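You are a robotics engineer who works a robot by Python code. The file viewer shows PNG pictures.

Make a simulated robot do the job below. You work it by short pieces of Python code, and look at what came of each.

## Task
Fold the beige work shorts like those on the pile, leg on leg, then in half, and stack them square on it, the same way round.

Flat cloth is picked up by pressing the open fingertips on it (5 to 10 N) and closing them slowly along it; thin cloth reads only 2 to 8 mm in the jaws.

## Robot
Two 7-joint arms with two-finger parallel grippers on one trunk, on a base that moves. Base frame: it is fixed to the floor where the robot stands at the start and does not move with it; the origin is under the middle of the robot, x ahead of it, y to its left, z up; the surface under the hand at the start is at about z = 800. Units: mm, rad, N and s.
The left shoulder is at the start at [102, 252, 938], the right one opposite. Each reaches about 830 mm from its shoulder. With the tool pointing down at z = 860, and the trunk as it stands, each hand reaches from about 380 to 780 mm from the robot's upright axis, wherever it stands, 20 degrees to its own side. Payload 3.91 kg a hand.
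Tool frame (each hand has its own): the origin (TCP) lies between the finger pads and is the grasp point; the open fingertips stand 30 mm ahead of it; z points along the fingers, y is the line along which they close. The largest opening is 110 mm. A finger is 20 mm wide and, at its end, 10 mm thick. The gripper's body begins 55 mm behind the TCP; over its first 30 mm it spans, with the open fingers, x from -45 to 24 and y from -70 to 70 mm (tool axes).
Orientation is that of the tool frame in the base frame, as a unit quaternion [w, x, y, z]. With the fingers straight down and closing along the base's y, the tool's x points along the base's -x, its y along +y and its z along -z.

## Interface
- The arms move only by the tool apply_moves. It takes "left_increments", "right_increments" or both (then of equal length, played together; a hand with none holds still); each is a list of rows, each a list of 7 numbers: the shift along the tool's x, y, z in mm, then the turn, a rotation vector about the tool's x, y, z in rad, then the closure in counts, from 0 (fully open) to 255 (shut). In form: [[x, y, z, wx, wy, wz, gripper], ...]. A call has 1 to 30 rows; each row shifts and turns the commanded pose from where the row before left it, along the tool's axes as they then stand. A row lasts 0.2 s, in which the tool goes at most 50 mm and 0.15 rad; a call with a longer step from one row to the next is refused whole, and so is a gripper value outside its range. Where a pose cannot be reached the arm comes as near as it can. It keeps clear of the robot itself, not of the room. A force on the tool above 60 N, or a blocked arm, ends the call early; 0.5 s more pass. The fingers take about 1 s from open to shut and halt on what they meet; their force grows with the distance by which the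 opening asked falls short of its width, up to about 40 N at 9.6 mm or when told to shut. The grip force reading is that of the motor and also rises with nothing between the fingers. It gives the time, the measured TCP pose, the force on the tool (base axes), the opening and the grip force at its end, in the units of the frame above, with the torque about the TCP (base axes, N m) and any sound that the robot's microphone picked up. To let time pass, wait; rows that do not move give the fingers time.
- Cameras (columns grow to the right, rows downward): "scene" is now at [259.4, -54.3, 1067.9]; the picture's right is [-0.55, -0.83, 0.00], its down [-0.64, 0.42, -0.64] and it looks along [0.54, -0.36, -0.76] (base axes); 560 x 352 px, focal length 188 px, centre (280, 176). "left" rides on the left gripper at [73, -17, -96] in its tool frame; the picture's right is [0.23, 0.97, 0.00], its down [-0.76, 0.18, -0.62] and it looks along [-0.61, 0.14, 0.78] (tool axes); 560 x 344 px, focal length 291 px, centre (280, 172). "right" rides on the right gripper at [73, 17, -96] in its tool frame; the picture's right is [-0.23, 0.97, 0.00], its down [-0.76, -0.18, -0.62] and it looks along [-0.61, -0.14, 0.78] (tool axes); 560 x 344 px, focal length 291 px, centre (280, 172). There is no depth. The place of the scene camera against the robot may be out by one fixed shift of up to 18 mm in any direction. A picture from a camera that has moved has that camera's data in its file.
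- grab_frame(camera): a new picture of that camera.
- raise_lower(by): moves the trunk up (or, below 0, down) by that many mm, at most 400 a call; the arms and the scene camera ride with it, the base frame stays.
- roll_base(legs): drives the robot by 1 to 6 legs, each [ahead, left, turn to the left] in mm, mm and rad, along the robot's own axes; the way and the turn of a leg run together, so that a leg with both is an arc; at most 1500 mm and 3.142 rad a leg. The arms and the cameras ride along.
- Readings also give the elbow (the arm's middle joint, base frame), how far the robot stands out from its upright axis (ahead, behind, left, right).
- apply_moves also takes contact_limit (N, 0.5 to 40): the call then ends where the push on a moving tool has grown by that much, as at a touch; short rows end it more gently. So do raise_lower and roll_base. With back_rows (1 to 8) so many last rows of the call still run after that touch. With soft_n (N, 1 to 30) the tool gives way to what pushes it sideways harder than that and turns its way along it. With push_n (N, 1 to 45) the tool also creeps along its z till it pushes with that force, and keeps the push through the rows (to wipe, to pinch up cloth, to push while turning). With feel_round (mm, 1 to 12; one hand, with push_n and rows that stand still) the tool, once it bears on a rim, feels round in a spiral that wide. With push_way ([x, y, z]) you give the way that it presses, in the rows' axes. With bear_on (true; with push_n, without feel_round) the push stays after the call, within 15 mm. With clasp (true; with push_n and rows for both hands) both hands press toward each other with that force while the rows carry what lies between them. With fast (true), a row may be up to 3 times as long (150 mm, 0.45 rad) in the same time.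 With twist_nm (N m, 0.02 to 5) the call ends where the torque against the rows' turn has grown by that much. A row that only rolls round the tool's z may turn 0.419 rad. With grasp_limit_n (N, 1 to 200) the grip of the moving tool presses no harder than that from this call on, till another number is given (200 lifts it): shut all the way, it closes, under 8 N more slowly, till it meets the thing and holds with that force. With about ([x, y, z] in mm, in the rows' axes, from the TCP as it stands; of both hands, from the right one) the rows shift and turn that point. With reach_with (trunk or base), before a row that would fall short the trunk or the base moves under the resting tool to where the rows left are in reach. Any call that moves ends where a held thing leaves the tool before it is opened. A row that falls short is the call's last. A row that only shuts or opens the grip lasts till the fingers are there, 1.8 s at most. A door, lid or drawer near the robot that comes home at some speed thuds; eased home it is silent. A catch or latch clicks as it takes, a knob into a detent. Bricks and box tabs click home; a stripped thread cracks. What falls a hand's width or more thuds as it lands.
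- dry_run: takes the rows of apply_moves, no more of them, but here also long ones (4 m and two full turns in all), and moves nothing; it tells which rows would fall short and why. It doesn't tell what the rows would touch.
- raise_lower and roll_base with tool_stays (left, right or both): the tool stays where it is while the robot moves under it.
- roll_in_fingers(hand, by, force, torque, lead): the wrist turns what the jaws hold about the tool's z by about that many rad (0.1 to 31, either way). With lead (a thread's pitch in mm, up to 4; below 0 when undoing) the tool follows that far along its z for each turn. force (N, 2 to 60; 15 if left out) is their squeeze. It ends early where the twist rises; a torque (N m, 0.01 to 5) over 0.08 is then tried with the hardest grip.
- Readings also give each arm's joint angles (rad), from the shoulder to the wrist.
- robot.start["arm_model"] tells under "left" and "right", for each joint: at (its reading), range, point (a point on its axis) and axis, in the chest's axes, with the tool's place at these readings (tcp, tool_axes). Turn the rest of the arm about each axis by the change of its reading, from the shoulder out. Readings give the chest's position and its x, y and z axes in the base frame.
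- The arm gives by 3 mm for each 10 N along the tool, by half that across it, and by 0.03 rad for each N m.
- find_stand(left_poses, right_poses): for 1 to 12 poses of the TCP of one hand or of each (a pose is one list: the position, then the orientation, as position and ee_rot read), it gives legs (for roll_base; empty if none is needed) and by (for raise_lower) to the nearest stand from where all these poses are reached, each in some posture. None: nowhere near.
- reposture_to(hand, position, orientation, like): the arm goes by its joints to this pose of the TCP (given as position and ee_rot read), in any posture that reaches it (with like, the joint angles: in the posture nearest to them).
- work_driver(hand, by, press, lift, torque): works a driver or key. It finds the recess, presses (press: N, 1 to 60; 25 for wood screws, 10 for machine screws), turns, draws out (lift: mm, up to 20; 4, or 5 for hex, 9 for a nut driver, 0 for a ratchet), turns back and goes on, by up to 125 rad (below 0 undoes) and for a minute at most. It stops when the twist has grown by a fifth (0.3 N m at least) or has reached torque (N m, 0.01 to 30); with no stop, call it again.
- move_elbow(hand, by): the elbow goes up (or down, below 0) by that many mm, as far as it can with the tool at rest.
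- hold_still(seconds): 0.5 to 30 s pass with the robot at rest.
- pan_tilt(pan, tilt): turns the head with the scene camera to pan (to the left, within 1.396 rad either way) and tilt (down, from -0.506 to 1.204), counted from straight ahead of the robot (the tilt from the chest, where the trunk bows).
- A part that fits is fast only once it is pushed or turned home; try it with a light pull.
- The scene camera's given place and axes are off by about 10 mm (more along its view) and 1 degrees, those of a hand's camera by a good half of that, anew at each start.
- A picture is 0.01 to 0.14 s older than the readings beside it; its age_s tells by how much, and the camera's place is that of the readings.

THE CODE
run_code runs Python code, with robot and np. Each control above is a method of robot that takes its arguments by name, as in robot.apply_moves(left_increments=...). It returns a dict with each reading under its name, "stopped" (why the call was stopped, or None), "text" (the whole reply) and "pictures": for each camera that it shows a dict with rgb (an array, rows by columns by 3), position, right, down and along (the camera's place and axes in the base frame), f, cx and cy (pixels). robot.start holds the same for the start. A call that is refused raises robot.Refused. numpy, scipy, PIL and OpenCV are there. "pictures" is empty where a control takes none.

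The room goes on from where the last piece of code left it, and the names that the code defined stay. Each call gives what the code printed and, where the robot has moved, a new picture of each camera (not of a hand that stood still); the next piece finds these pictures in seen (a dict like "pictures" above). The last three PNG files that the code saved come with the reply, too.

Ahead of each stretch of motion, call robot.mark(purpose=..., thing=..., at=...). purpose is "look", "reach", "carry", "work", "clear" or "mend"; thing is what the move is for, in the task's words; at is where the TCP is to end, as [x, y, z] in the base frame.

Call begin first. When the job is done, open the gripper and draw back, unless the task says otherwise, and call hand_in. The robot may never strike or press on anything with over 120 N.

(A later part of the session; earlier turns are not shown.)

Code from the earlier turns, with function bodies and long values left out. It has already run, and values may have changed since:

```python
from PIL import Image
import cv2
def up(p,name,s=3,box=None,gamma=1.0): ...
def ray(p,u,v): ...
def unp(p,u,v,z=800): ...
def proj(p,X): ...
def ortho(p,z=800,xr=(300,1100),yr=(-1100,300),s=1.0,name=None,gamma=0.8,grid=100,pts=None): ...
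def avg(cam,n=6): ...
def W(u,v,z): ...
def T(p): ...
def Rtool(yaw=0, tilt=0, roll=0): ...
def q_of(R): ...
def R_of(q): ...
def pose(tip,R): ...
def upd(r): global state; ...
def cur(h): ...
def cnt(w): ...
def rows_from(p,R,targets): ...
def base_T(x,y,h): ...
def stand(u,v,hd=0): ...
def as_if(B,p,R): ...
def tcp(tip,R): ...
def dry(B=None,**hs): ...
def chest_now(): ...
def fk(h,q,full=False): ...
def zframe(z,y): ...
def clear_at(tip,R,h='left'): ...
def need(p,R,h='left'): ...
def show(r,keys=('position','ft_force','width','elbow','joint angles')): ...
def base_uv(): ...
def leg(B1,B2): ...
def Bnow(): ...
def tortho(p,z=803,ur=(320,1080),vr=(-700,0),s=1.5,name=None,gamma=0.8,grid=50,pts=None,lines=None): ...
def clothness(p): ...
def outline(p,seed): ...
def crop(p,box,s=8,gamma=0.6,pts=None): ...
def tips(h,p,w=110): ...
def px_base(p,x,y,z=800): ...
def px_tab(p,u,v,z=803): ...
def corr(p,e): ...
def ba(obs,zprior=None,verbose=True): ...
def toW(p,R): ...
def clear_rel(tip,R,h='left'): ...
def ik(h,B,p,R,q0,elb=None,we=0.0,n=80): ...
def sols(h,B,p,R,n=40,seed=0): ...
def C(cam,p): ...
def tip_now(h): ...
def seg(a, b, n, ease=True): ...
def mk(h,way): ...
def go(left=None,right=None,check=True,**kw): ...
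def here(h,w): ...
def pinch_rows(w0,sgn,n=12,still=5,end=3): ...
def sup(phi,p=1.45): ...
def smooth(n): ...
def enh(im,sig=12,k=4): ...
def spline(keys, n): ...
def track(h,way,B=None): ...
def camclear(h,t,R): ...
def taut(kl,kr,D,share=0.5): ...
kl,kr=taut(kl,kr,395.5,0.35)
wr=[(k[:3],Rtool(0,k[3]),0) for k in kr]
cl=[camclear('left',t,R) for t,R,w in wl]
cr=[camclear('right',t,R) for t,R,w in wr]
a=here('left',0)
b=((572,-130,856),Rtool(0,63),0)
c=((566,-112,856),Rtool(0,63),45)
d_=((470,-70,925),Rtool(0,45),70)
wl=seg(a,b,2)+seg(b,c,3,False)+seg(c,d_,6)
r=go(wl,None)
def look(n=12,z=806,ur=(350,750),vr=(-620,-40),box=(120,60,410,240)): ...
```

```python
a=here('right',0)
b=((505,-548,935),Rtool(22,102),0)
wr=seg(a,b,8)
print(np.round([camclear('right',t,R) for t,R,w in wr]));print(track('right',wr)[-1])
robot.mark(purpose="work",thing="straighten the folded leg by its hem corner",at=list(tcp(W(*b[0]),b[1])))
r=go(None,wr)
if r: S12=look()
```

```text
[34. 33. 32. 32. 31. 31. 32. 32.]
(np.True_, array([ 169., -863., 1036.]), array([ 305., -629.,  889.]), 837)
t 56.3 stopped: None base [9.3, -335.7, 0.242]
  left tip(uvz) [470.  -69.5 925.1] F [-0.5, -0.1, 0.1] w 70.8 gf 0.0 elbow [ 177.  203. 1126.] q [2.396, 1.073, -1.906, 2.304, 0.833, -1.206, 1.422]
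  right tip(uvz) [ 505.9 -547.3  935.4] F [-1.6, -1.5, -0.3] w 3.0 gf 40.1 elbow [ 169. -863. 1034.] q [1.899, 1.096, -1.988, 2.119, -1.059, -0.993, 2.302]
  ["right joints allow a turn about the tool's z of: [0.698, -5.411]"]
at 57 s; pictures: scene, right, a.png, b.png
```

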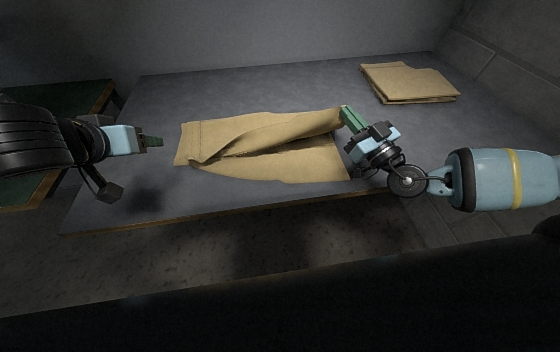

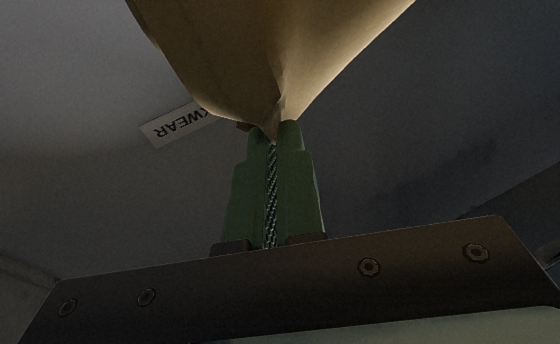

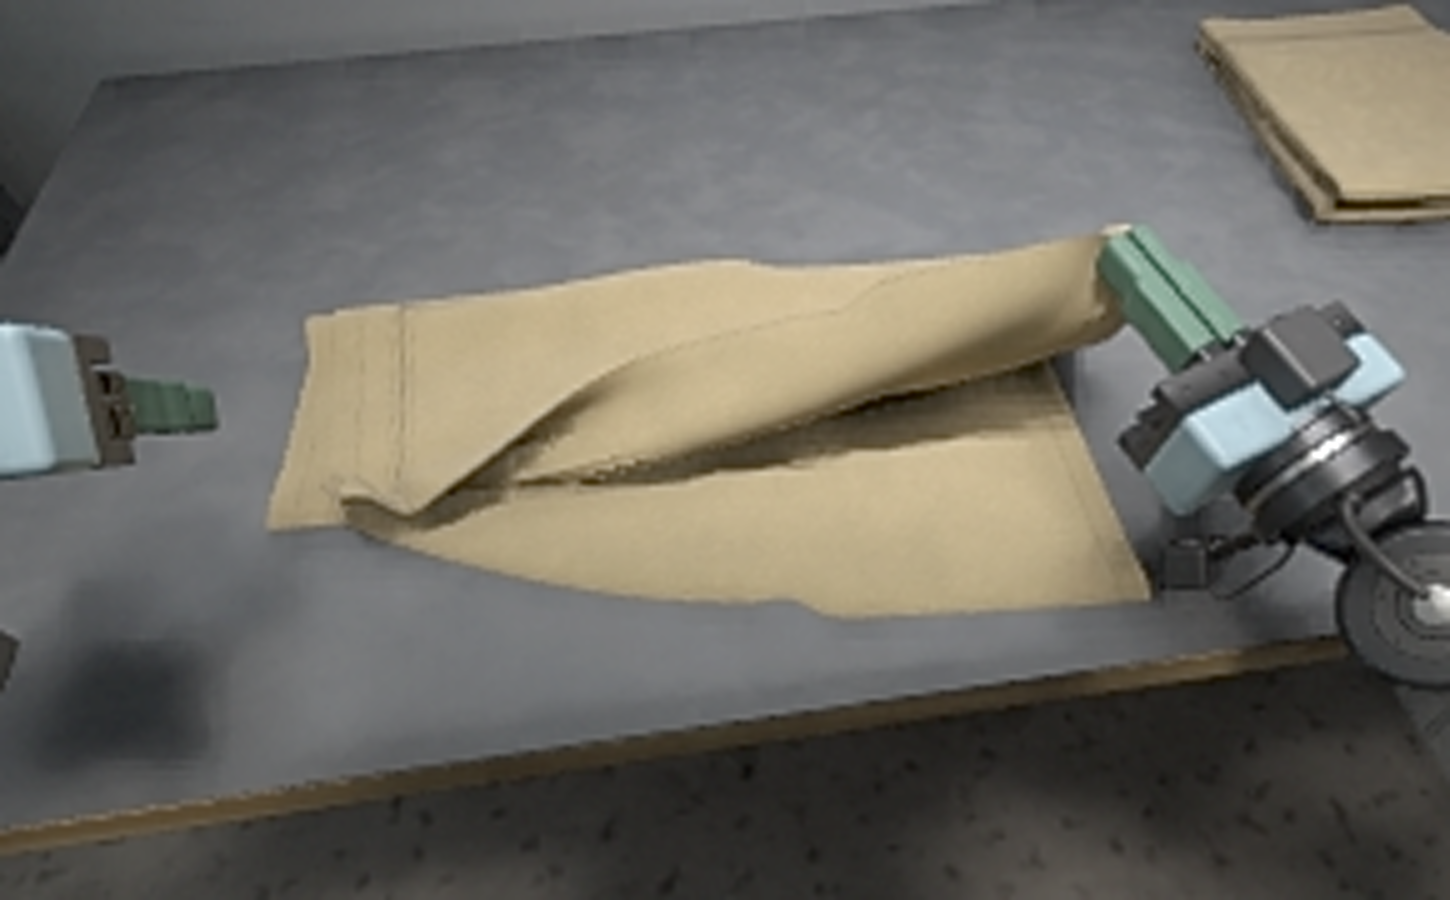

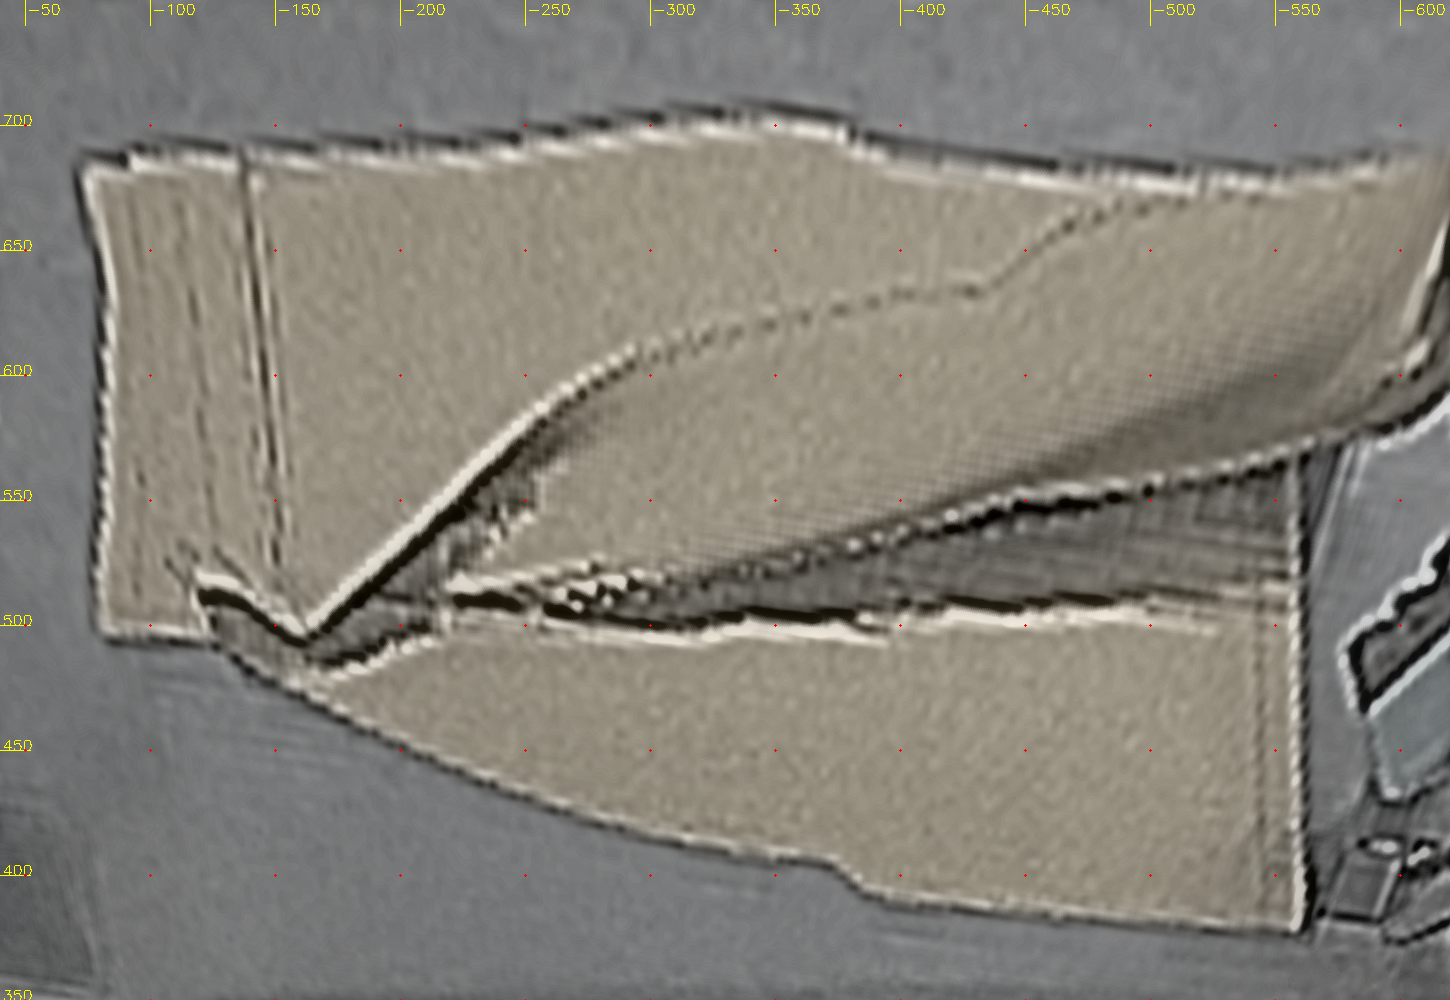

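```python
a=here('right',0)
b=((463,-528,848),Rtool(8,65),0)
wr=seg(a,b,8)
print(np.round([camclear('right',t,R) for t,R,w in wr]));print(track('right',wr)[-1])
robot.mark(purpose="work",thing="fold the far leg onto the near leg",at=list(tcp(W(*b[0]),b[1])))
r=go(None,wr)
if r: S13=look()
```

```text
[32. 30. 29. 29. 29. 31. 34. 37.]
(np.True_, array([ 209., -838., 1052.]), array([ 266., -556.,  941.]), 835)
t 59.1 stopped: None base [9.3, -335.7, 0.242]
  left tip(uvz) [470.  -69.7 925. ] F [-0.1, -0.2, 0.4] w 70.8 gf 0.1 elbow [ 177.  203. 1126.] q [2.396, 1.072, -1.906, 2.304, 0.833, -1.206, 1.422]
  right tip(uvz) [ 462.4 -528.9  847.8] F [-0.9, -2.0, -0.3] w 3.0 gf 39.9 elbow [ 210. -838. 1055.] q [2.044, 0.963, -2.056, 2.351, -0.077, -1.218, 1.796]
  ["right joints allow a turn about the tool's z of: [3.142, -5.236]"]
at 60 s; pictures: scene, right, a.png, b.png
```

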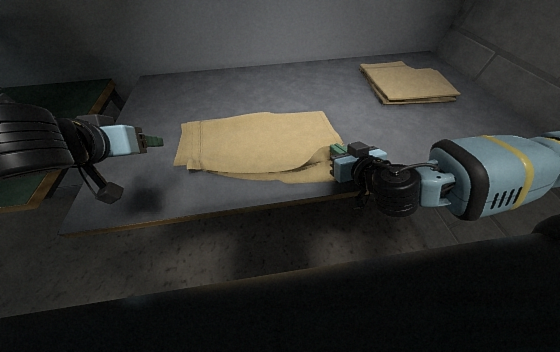

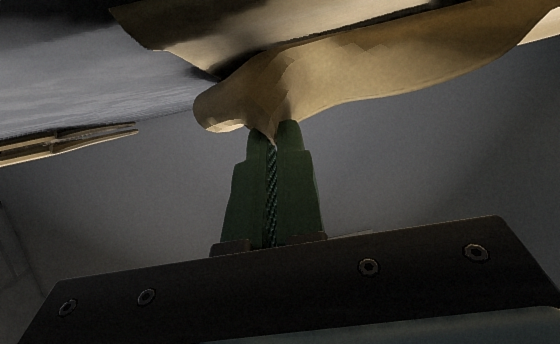

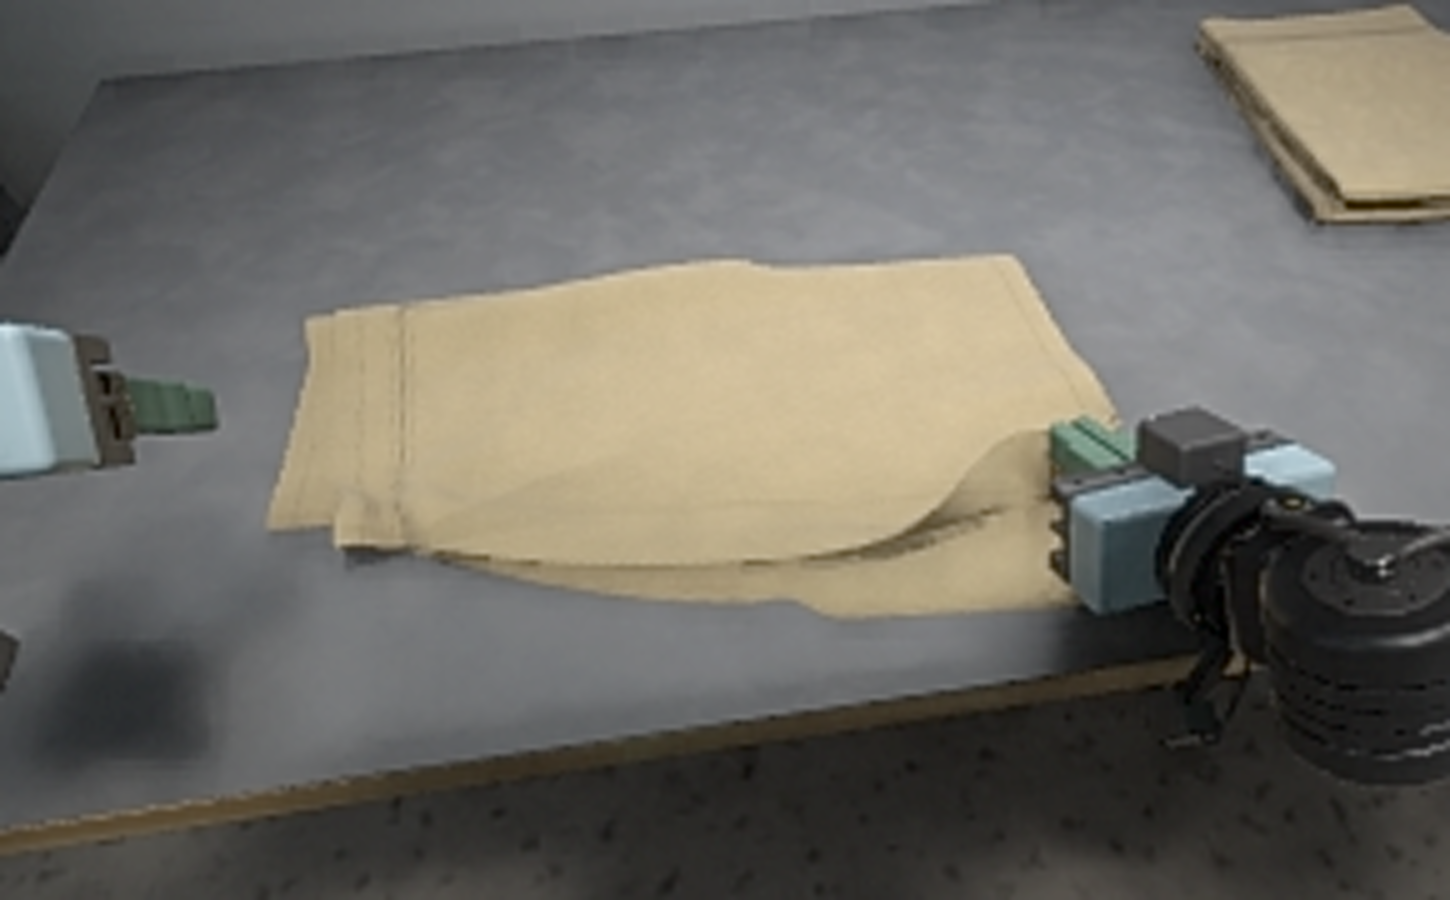

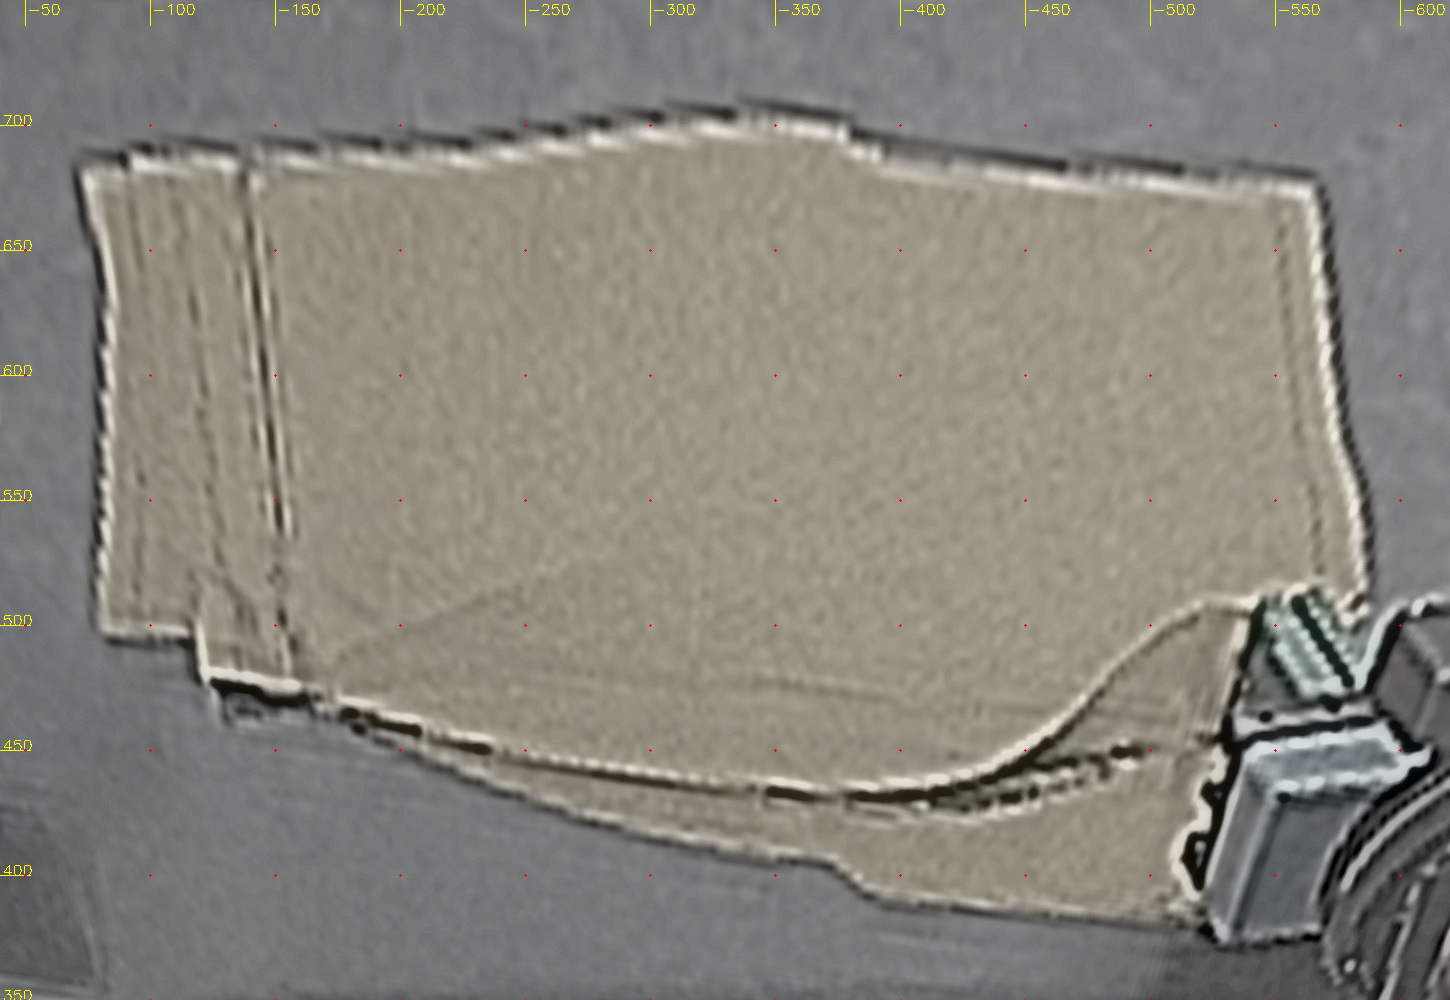

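```python
a=here('right',0)
b=((446,-500,842),Rtool(0,65),0)
wr=seg(a,b,5)
print(np.round([camclear('right',t,R) for t,R,w in wr]))
robot.mark(purpose="work",thing="square the folded leg by its hem corner",at=list(tcp(W(*b[0]),b[1])))
r=go(None,wr)
if r: S14=look()
```

```text
[37. 39. 41. 43. 44.]
t 61.6 stopped: None base [9.3, -335.7, 0.242]
  left tip(uvz) [470.1 -69.7 925.1] F [-0.3, -0.3, 0.2] w 70.8 gf 0.1 elbow [ 177.  203. 1126.] q [2.396, 1.072, -1.906, 2.304, 0.833, -1.206, 1.422]
  right tip(uvz) [ 445.8 -499.   842.1] F [-1.0, -2.1, -0.1] w 3.0 gf 39.9 elbow [ 252. -791. 1032.] q [1.957, 0.768, -1.983, 2.361, -0.007, -1.557, 1.864]
  ["right joints allow a turn about the tool's z of: [2.793, -5.411]"]
at 62 s; pictures: scene, right, a.png, b.png
```

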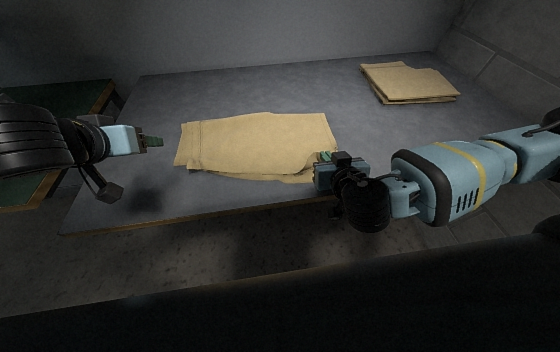

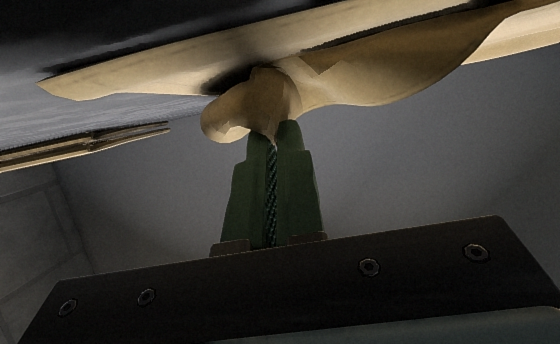

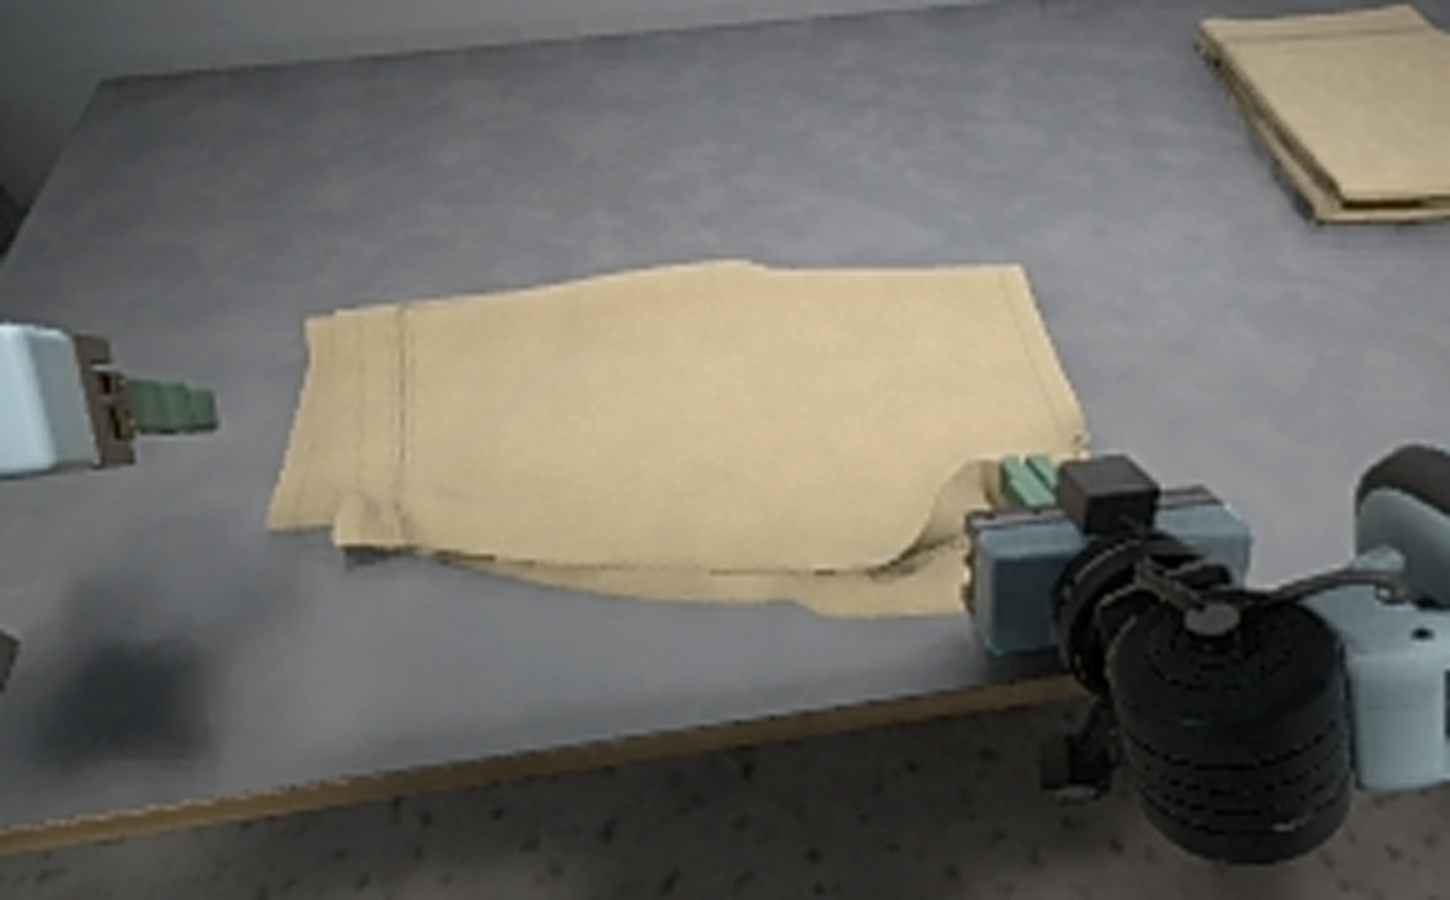

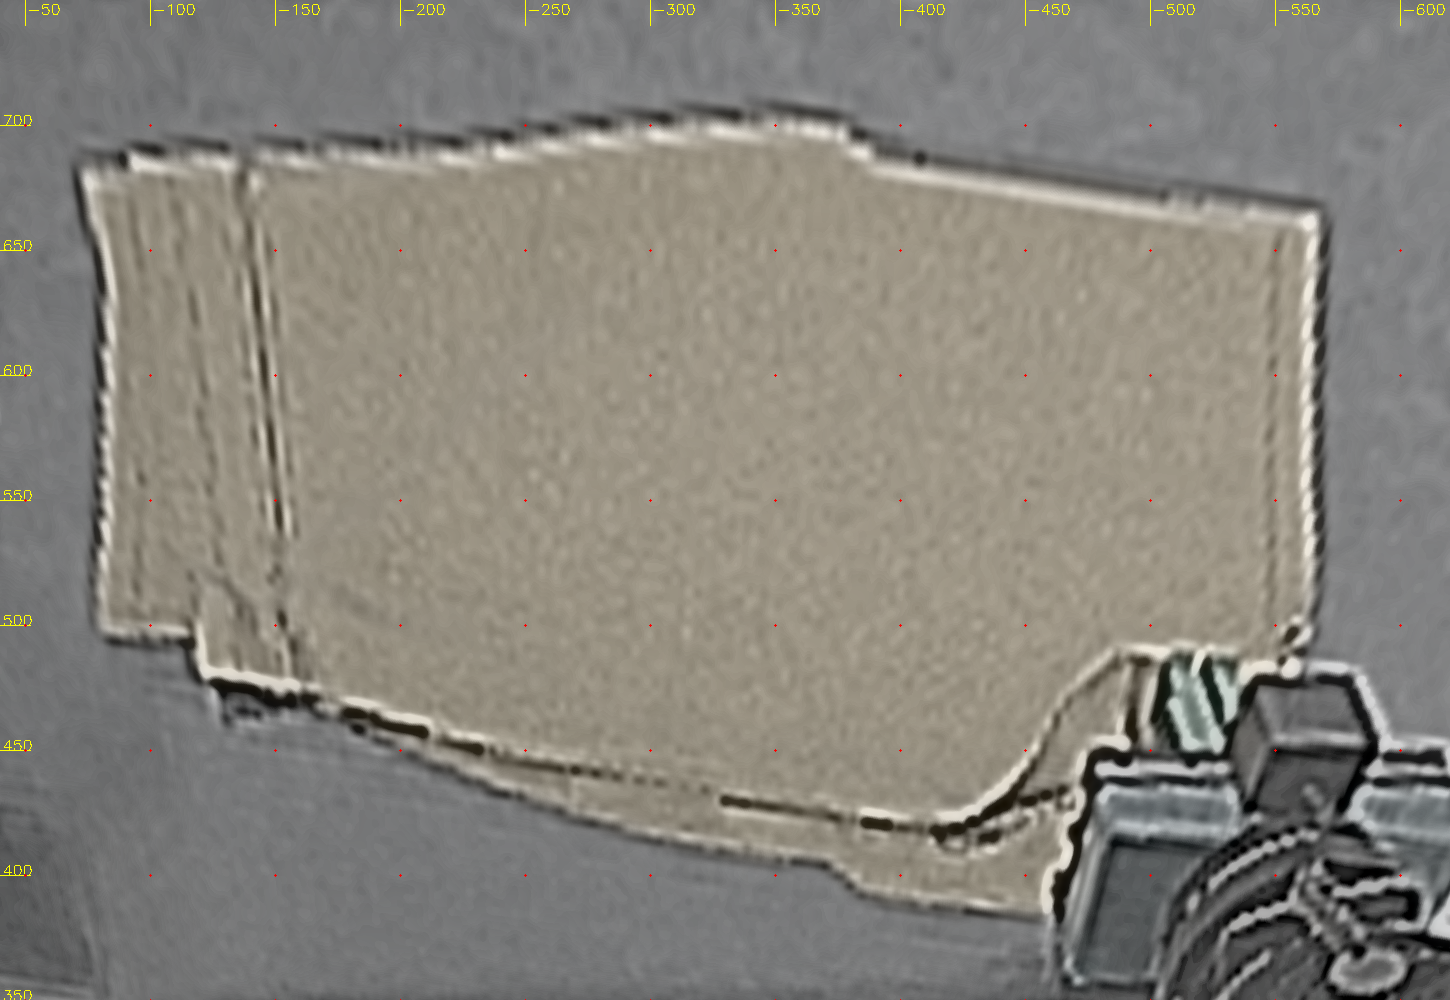

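```python
a=here('right',0)
b=((441,-518,843),Rtool(0,64),42)
c=((395,-600,925),Rtool(0,40),60)
wr=seg(a,b,3,False)+seg(b,c,6)
print(np.round([camclear('right',t,R) for t,R,w in wr]))
robot.mark(purpose="clear",thing="hem corner of the folded leg",at=list(tcp(W(*c[0]),c[1])))
r=go(None,wr)
if r: S15=look()
```

```text
[ 47.  49.  50.  65.  89. 118. 147. 171. 187.]
DRY: right hand would fall short: row 7, 8, 9 (row 7: joint 4 at its end (1 is at the shoulder); short by 28.0 mm and 0.087 rad; another posture of the arm reaches the last pose; with reach_with the robot looks for a place from which the rows are in reach)
at 62 s; pictures: scene
```

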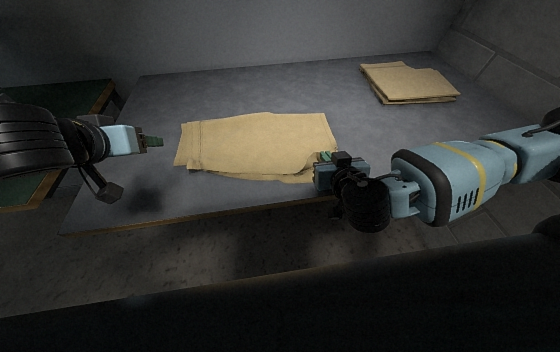

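```python
b=((436,-517,845),Rtool(0,62),42)
m=((418,-535,880),Rtool(0,42),52)
c=((430,-560,940),Rtool(0,20),60)
wr=seg(a,b,3,False)+seg(b,m,3,False)+seg(m,c,4,False)
robot.mark(purpose="clear",thing="hem corner of the folded leg",at=list(tcp(W(*c[0]),c[1])))
r=go(None,wr)
if r: S15=look()
```

```text
t 64.3 stopped: None base [9.3, -335.7, 0.242]
  left tip(uvz) [470.  -69.6 924.9] F [-0.3, 0.0, 0.0] w 70.8 gf 0.1 elbow [ 177.  203. 1126.] q [2.395, 1.072, -1.908, 2.302, 0.829, -1.204, 1.424]
  right tip(uvz) [ 430.7 -560.3  940.4] F [-0.2, -0.9, -0.4] w 60.4 gf 0.1 elbow [ 209. -832. 1146.] q [2.421, 0.946, -1.731, 2.129, 1.452, -1.419, 1.192]
  ["right joints allow a turn about the tool's z of: [1.745, -4.189]"]
at 64 s; pictures: scene, right, a.png, b.png
```

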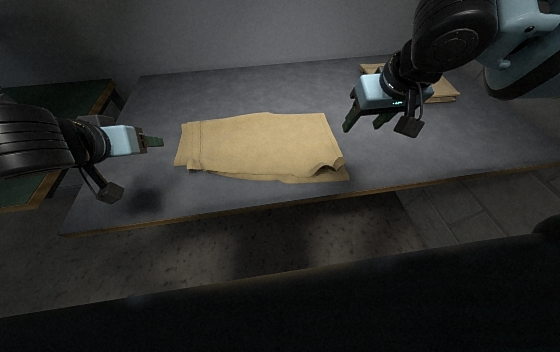

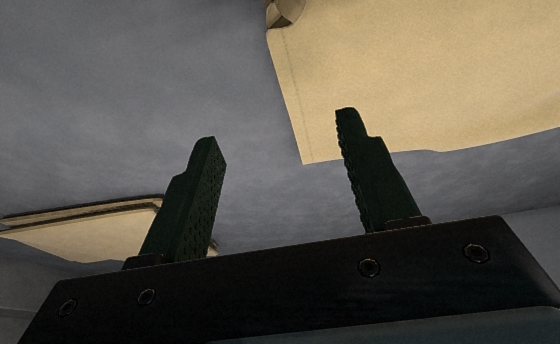

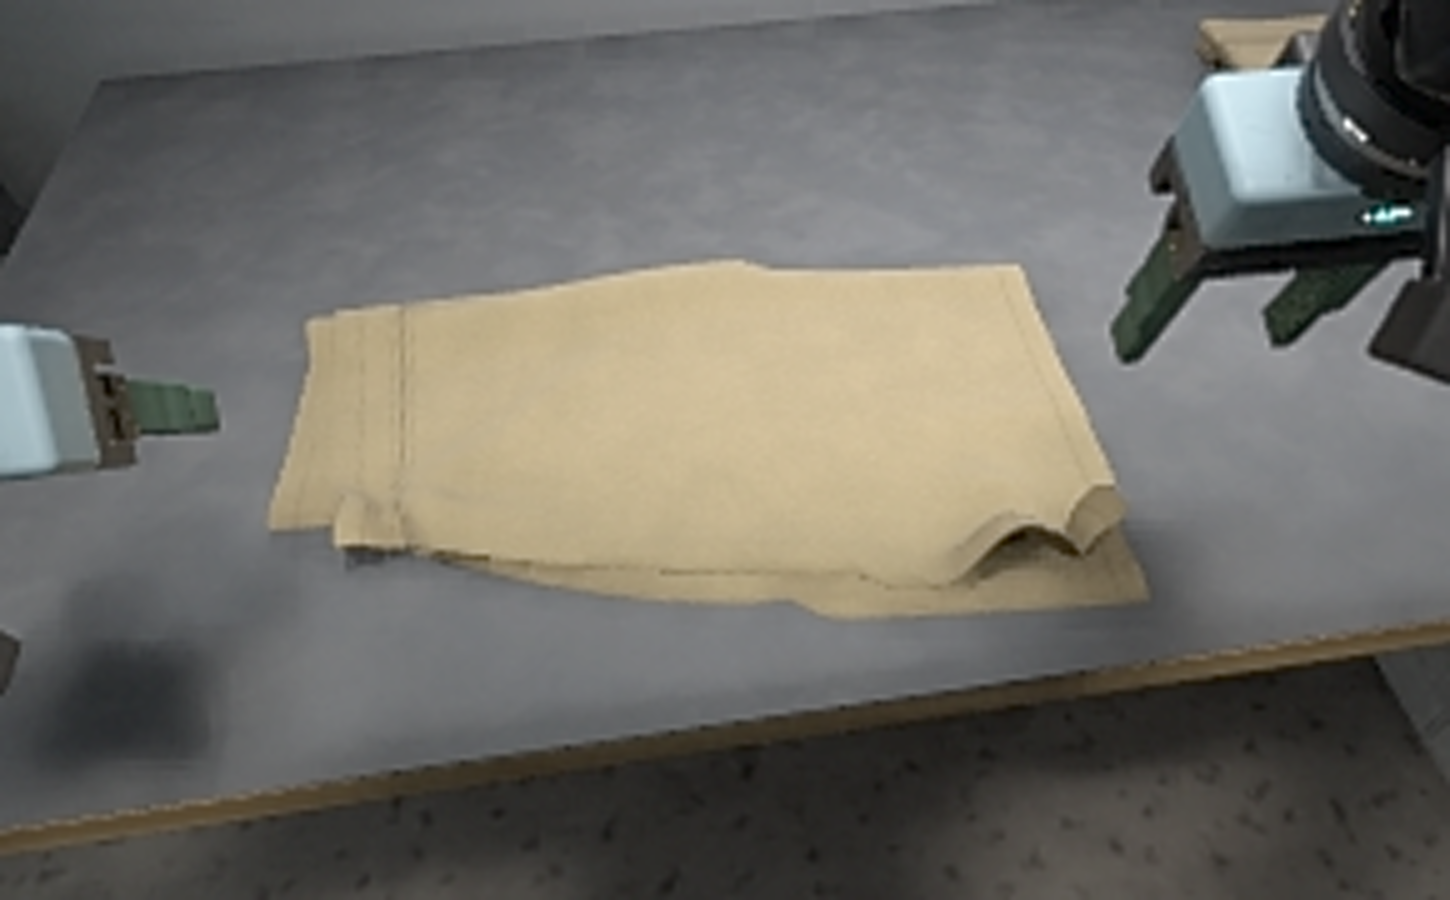

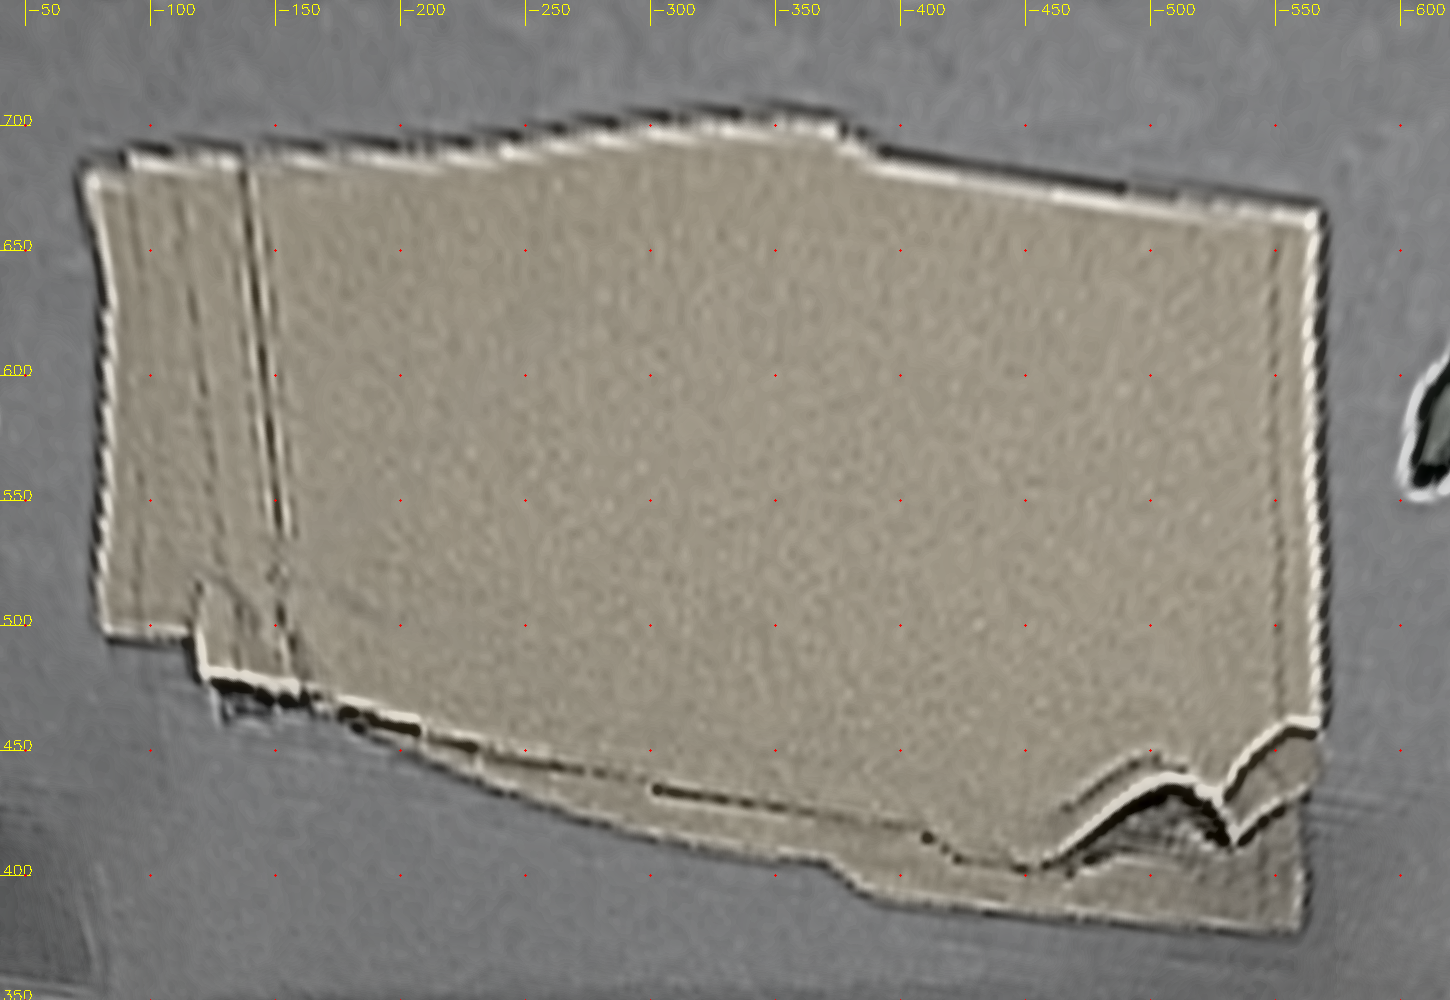

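```python
R15=avg('right',4);L15=avg('left',4)
a=crop(S15,(285,135,365,195),10,0.7);b=crop(S15,(160,125,240,185),10,0.7)
Image.fromarray(np.hstack([b,a])).save('a.png')
Image.fromarray(np.hstack([crop(L15,(120,0,320,120),4,0.7),crop(R15,(200,0,400,120),4,0.7)])).save('b.png')
```

```text
at 64 s; pictures: a.png, b.png
```

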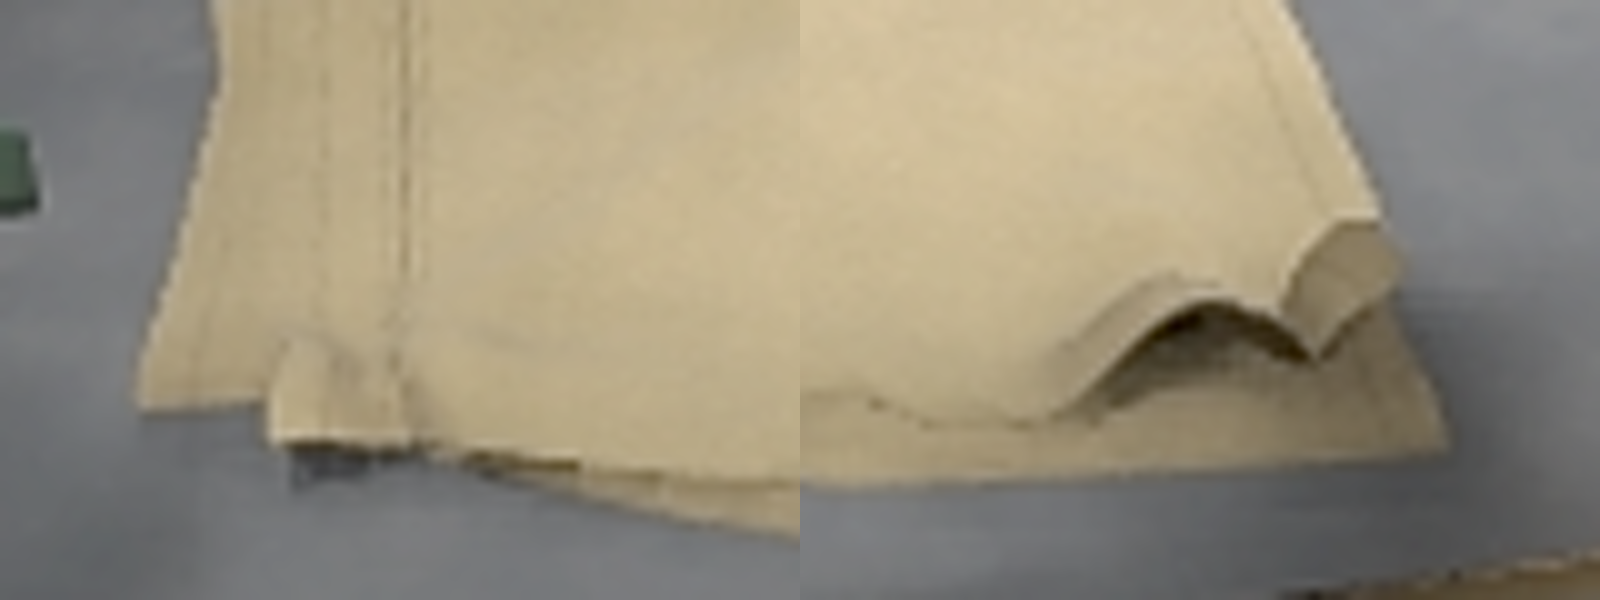

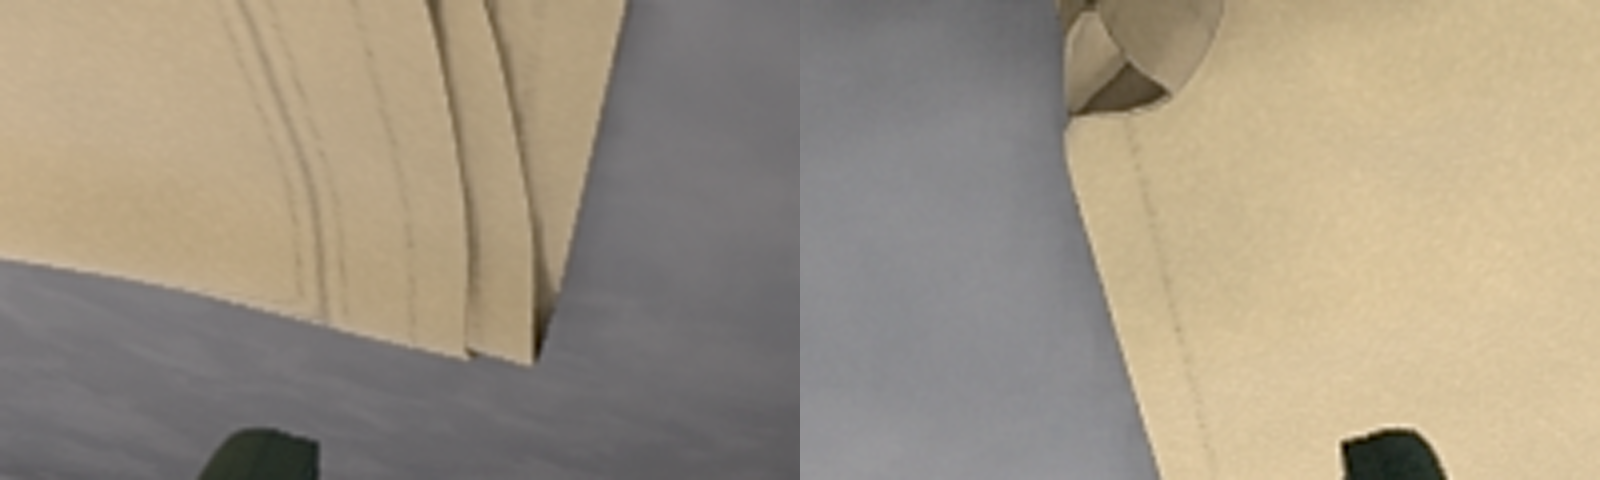

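```python
a=here('left',70)
Rl=Rtool(0,12)
b=((478,-135,845),Rl,0)
wl=seg(a,b,7)
robot.mark(purpose="mend",thing="waist corner of the top leg, 40 mm off",at=list(tcp(W(*b[0]),b[1])))
r=go(wl,None)
L16=avg('left',4)
tortho(C('left',L16),z=810,ur=(430,620),vr=(-260,-20),s=5,grid=20,name='a.png');
S16=avg('scene',8)
tortho(C('scene',S16),z=810,ur=(430,620),vr=(-260,-20),s=5,grid=20,name='b.png');
```

```text
t 66.0 stopped: None base [9.3, -335.7, 0.242]
  left tip(uvz) [ 478.1 -134.9  844.3] F [-0.2, 0.1, 0.1] w 0.0 gf 29.7 elbow [ 267.  117. 1128.] q [2.311, 0.7, -1.906, 1.829, 1.473, -1.244, 1.15]
  right tip(uvz) [ 430.9 -560.6  939.8] F [-0.3, -0.9, 0.0] w 60.4 gf 0.1 elbow [ 209. -832. 1146.] q [2.419, 0.946, -1.731, 2.131, 1.449, -1.419, 1.196]
  ["left joints allow a turn about the tool's z of: [4.014, -1.745]"]
at 66 s; pictures: scene, left, a.png, b.png
```

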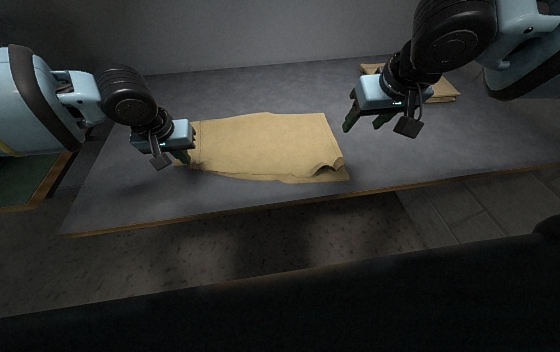

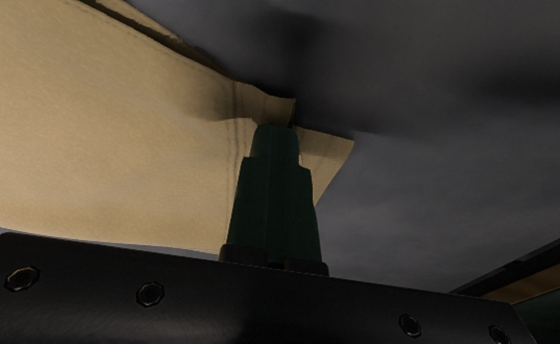

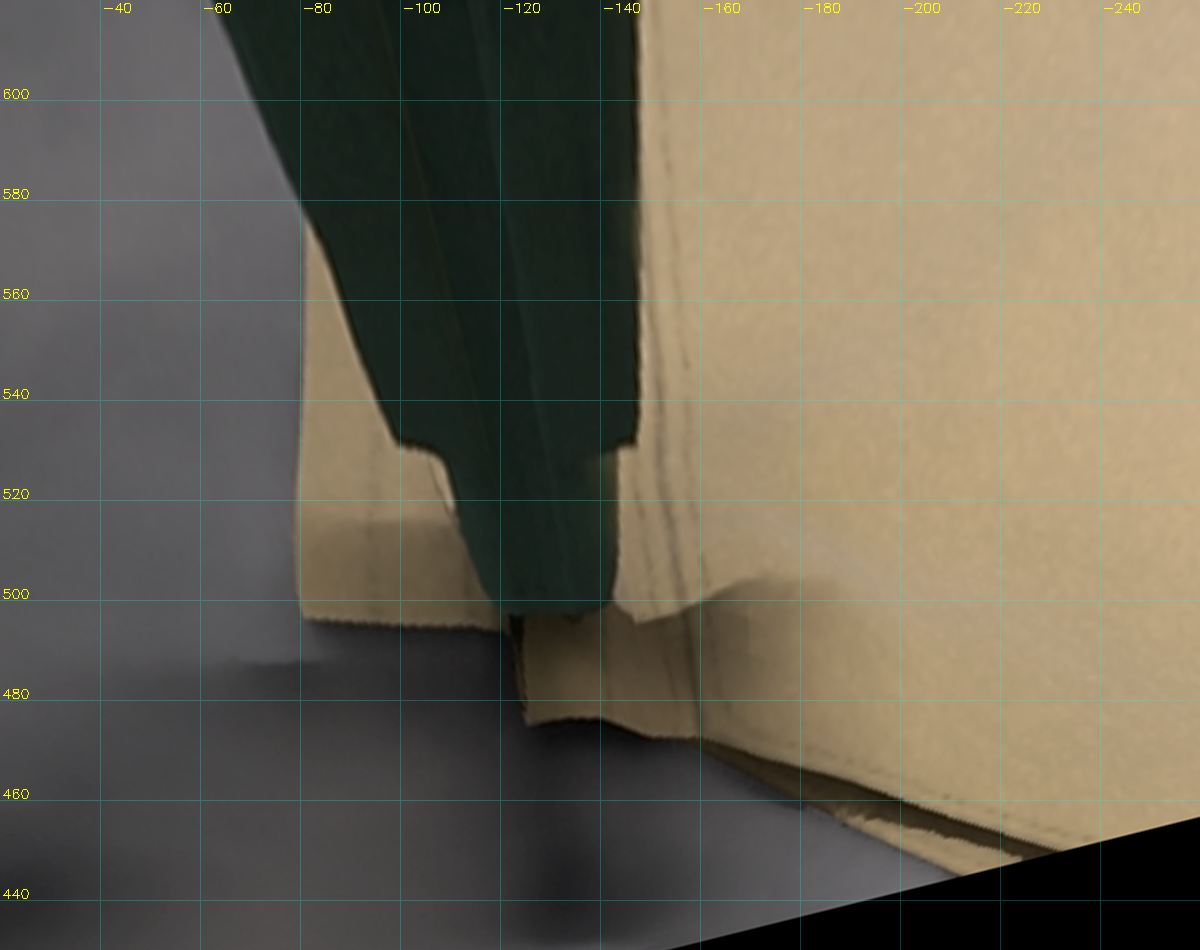

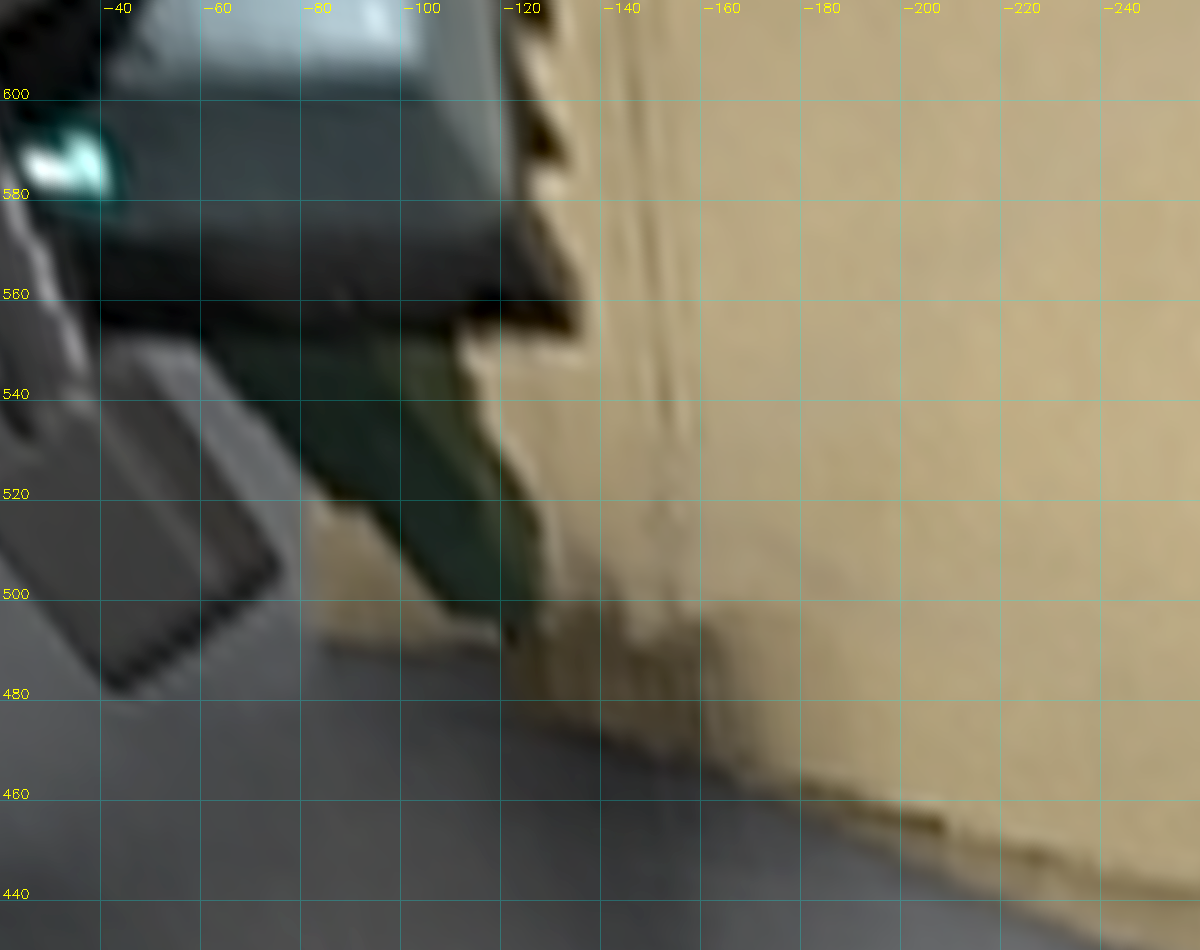

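```python
a=here('left',0);Rl=Rtool(0,22)
b=((483,-136,822),Rl,0);c=((483,-136,802),Rl,0)
robot.mark(purpose="mend",thing="waist corner of the top leg, 40 mm off",at=list(tcp(W(491,-95,810),Rl)))
r=go(seg(a,b,2,False)+seg(b,c,8,False),None,contact_limit=3.5)
a=here('left',0)
if r and r['stopped']:
    b=(a[0]+[8,40,0],a[1],0)
    r=go([a,a]+seg(a,b,8),None,push_n=4.5)
    S17=look()
```

```text
t 69.0 stopped: stopped in row 9 (left hand): the force on the tool changed by as much as was asked; the commanded pose now lies on the row's line, as far along as the tool got base [9.3, -335.7, 0.242]
  left tip(uvz) [ 483.4 -135.5  810.3] F [-0.2, 0.0, 1.8] w 0.0 gf 29.4 elbow [ 265.  124. 1111.] q [2.262, 0.723, -1.97, 1.934, 1.182, -1.133, 1.33]
  right tip(uvz) [ 430.5 -560.5  940.1] F [-0.3, -0.9, 0.2] w 60.4 gf 0.1 elbow [ 209. -832. 1145.] q [2.423, 0.946, -1.73, 2.131, 1.45, -1.421, 1.196]
  ["left joints allow a turn about the tool's z of: [4.538, -1.745]", "stopped in row 9 (left hand): the force on the tool changed by as much as was asked; the commanded pose now lies on the row's line, as far along as the tool got"]
t 71.3 stopped: None base [9.3, -335.7, 0.242]
  left tip(uvz) [491.9 -97.1 810. ] F [-0.1, -1.9, 4.1] w 0.0 gf 29.0 elbow [ 246.  148. 1108.] q [2.257, 0.815, -1.97, 1.915, 1.194, -1.1, 1.216]
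  right tip(uvz) [ 430.5 -560.7  940.1] F [-0.3, -0.8, 0.2] w 60.4 gf 0.1 elbow [ 209. -832. 1145.] q [2.423, 0.946, -1.73, 2.131, 1.45, -1.421, 1.196]
  ["left joints allow a turn about the tool's z of: [4.363, -1.92]"]
at 71 s; pictures: scene, left, a.png, b.png
```

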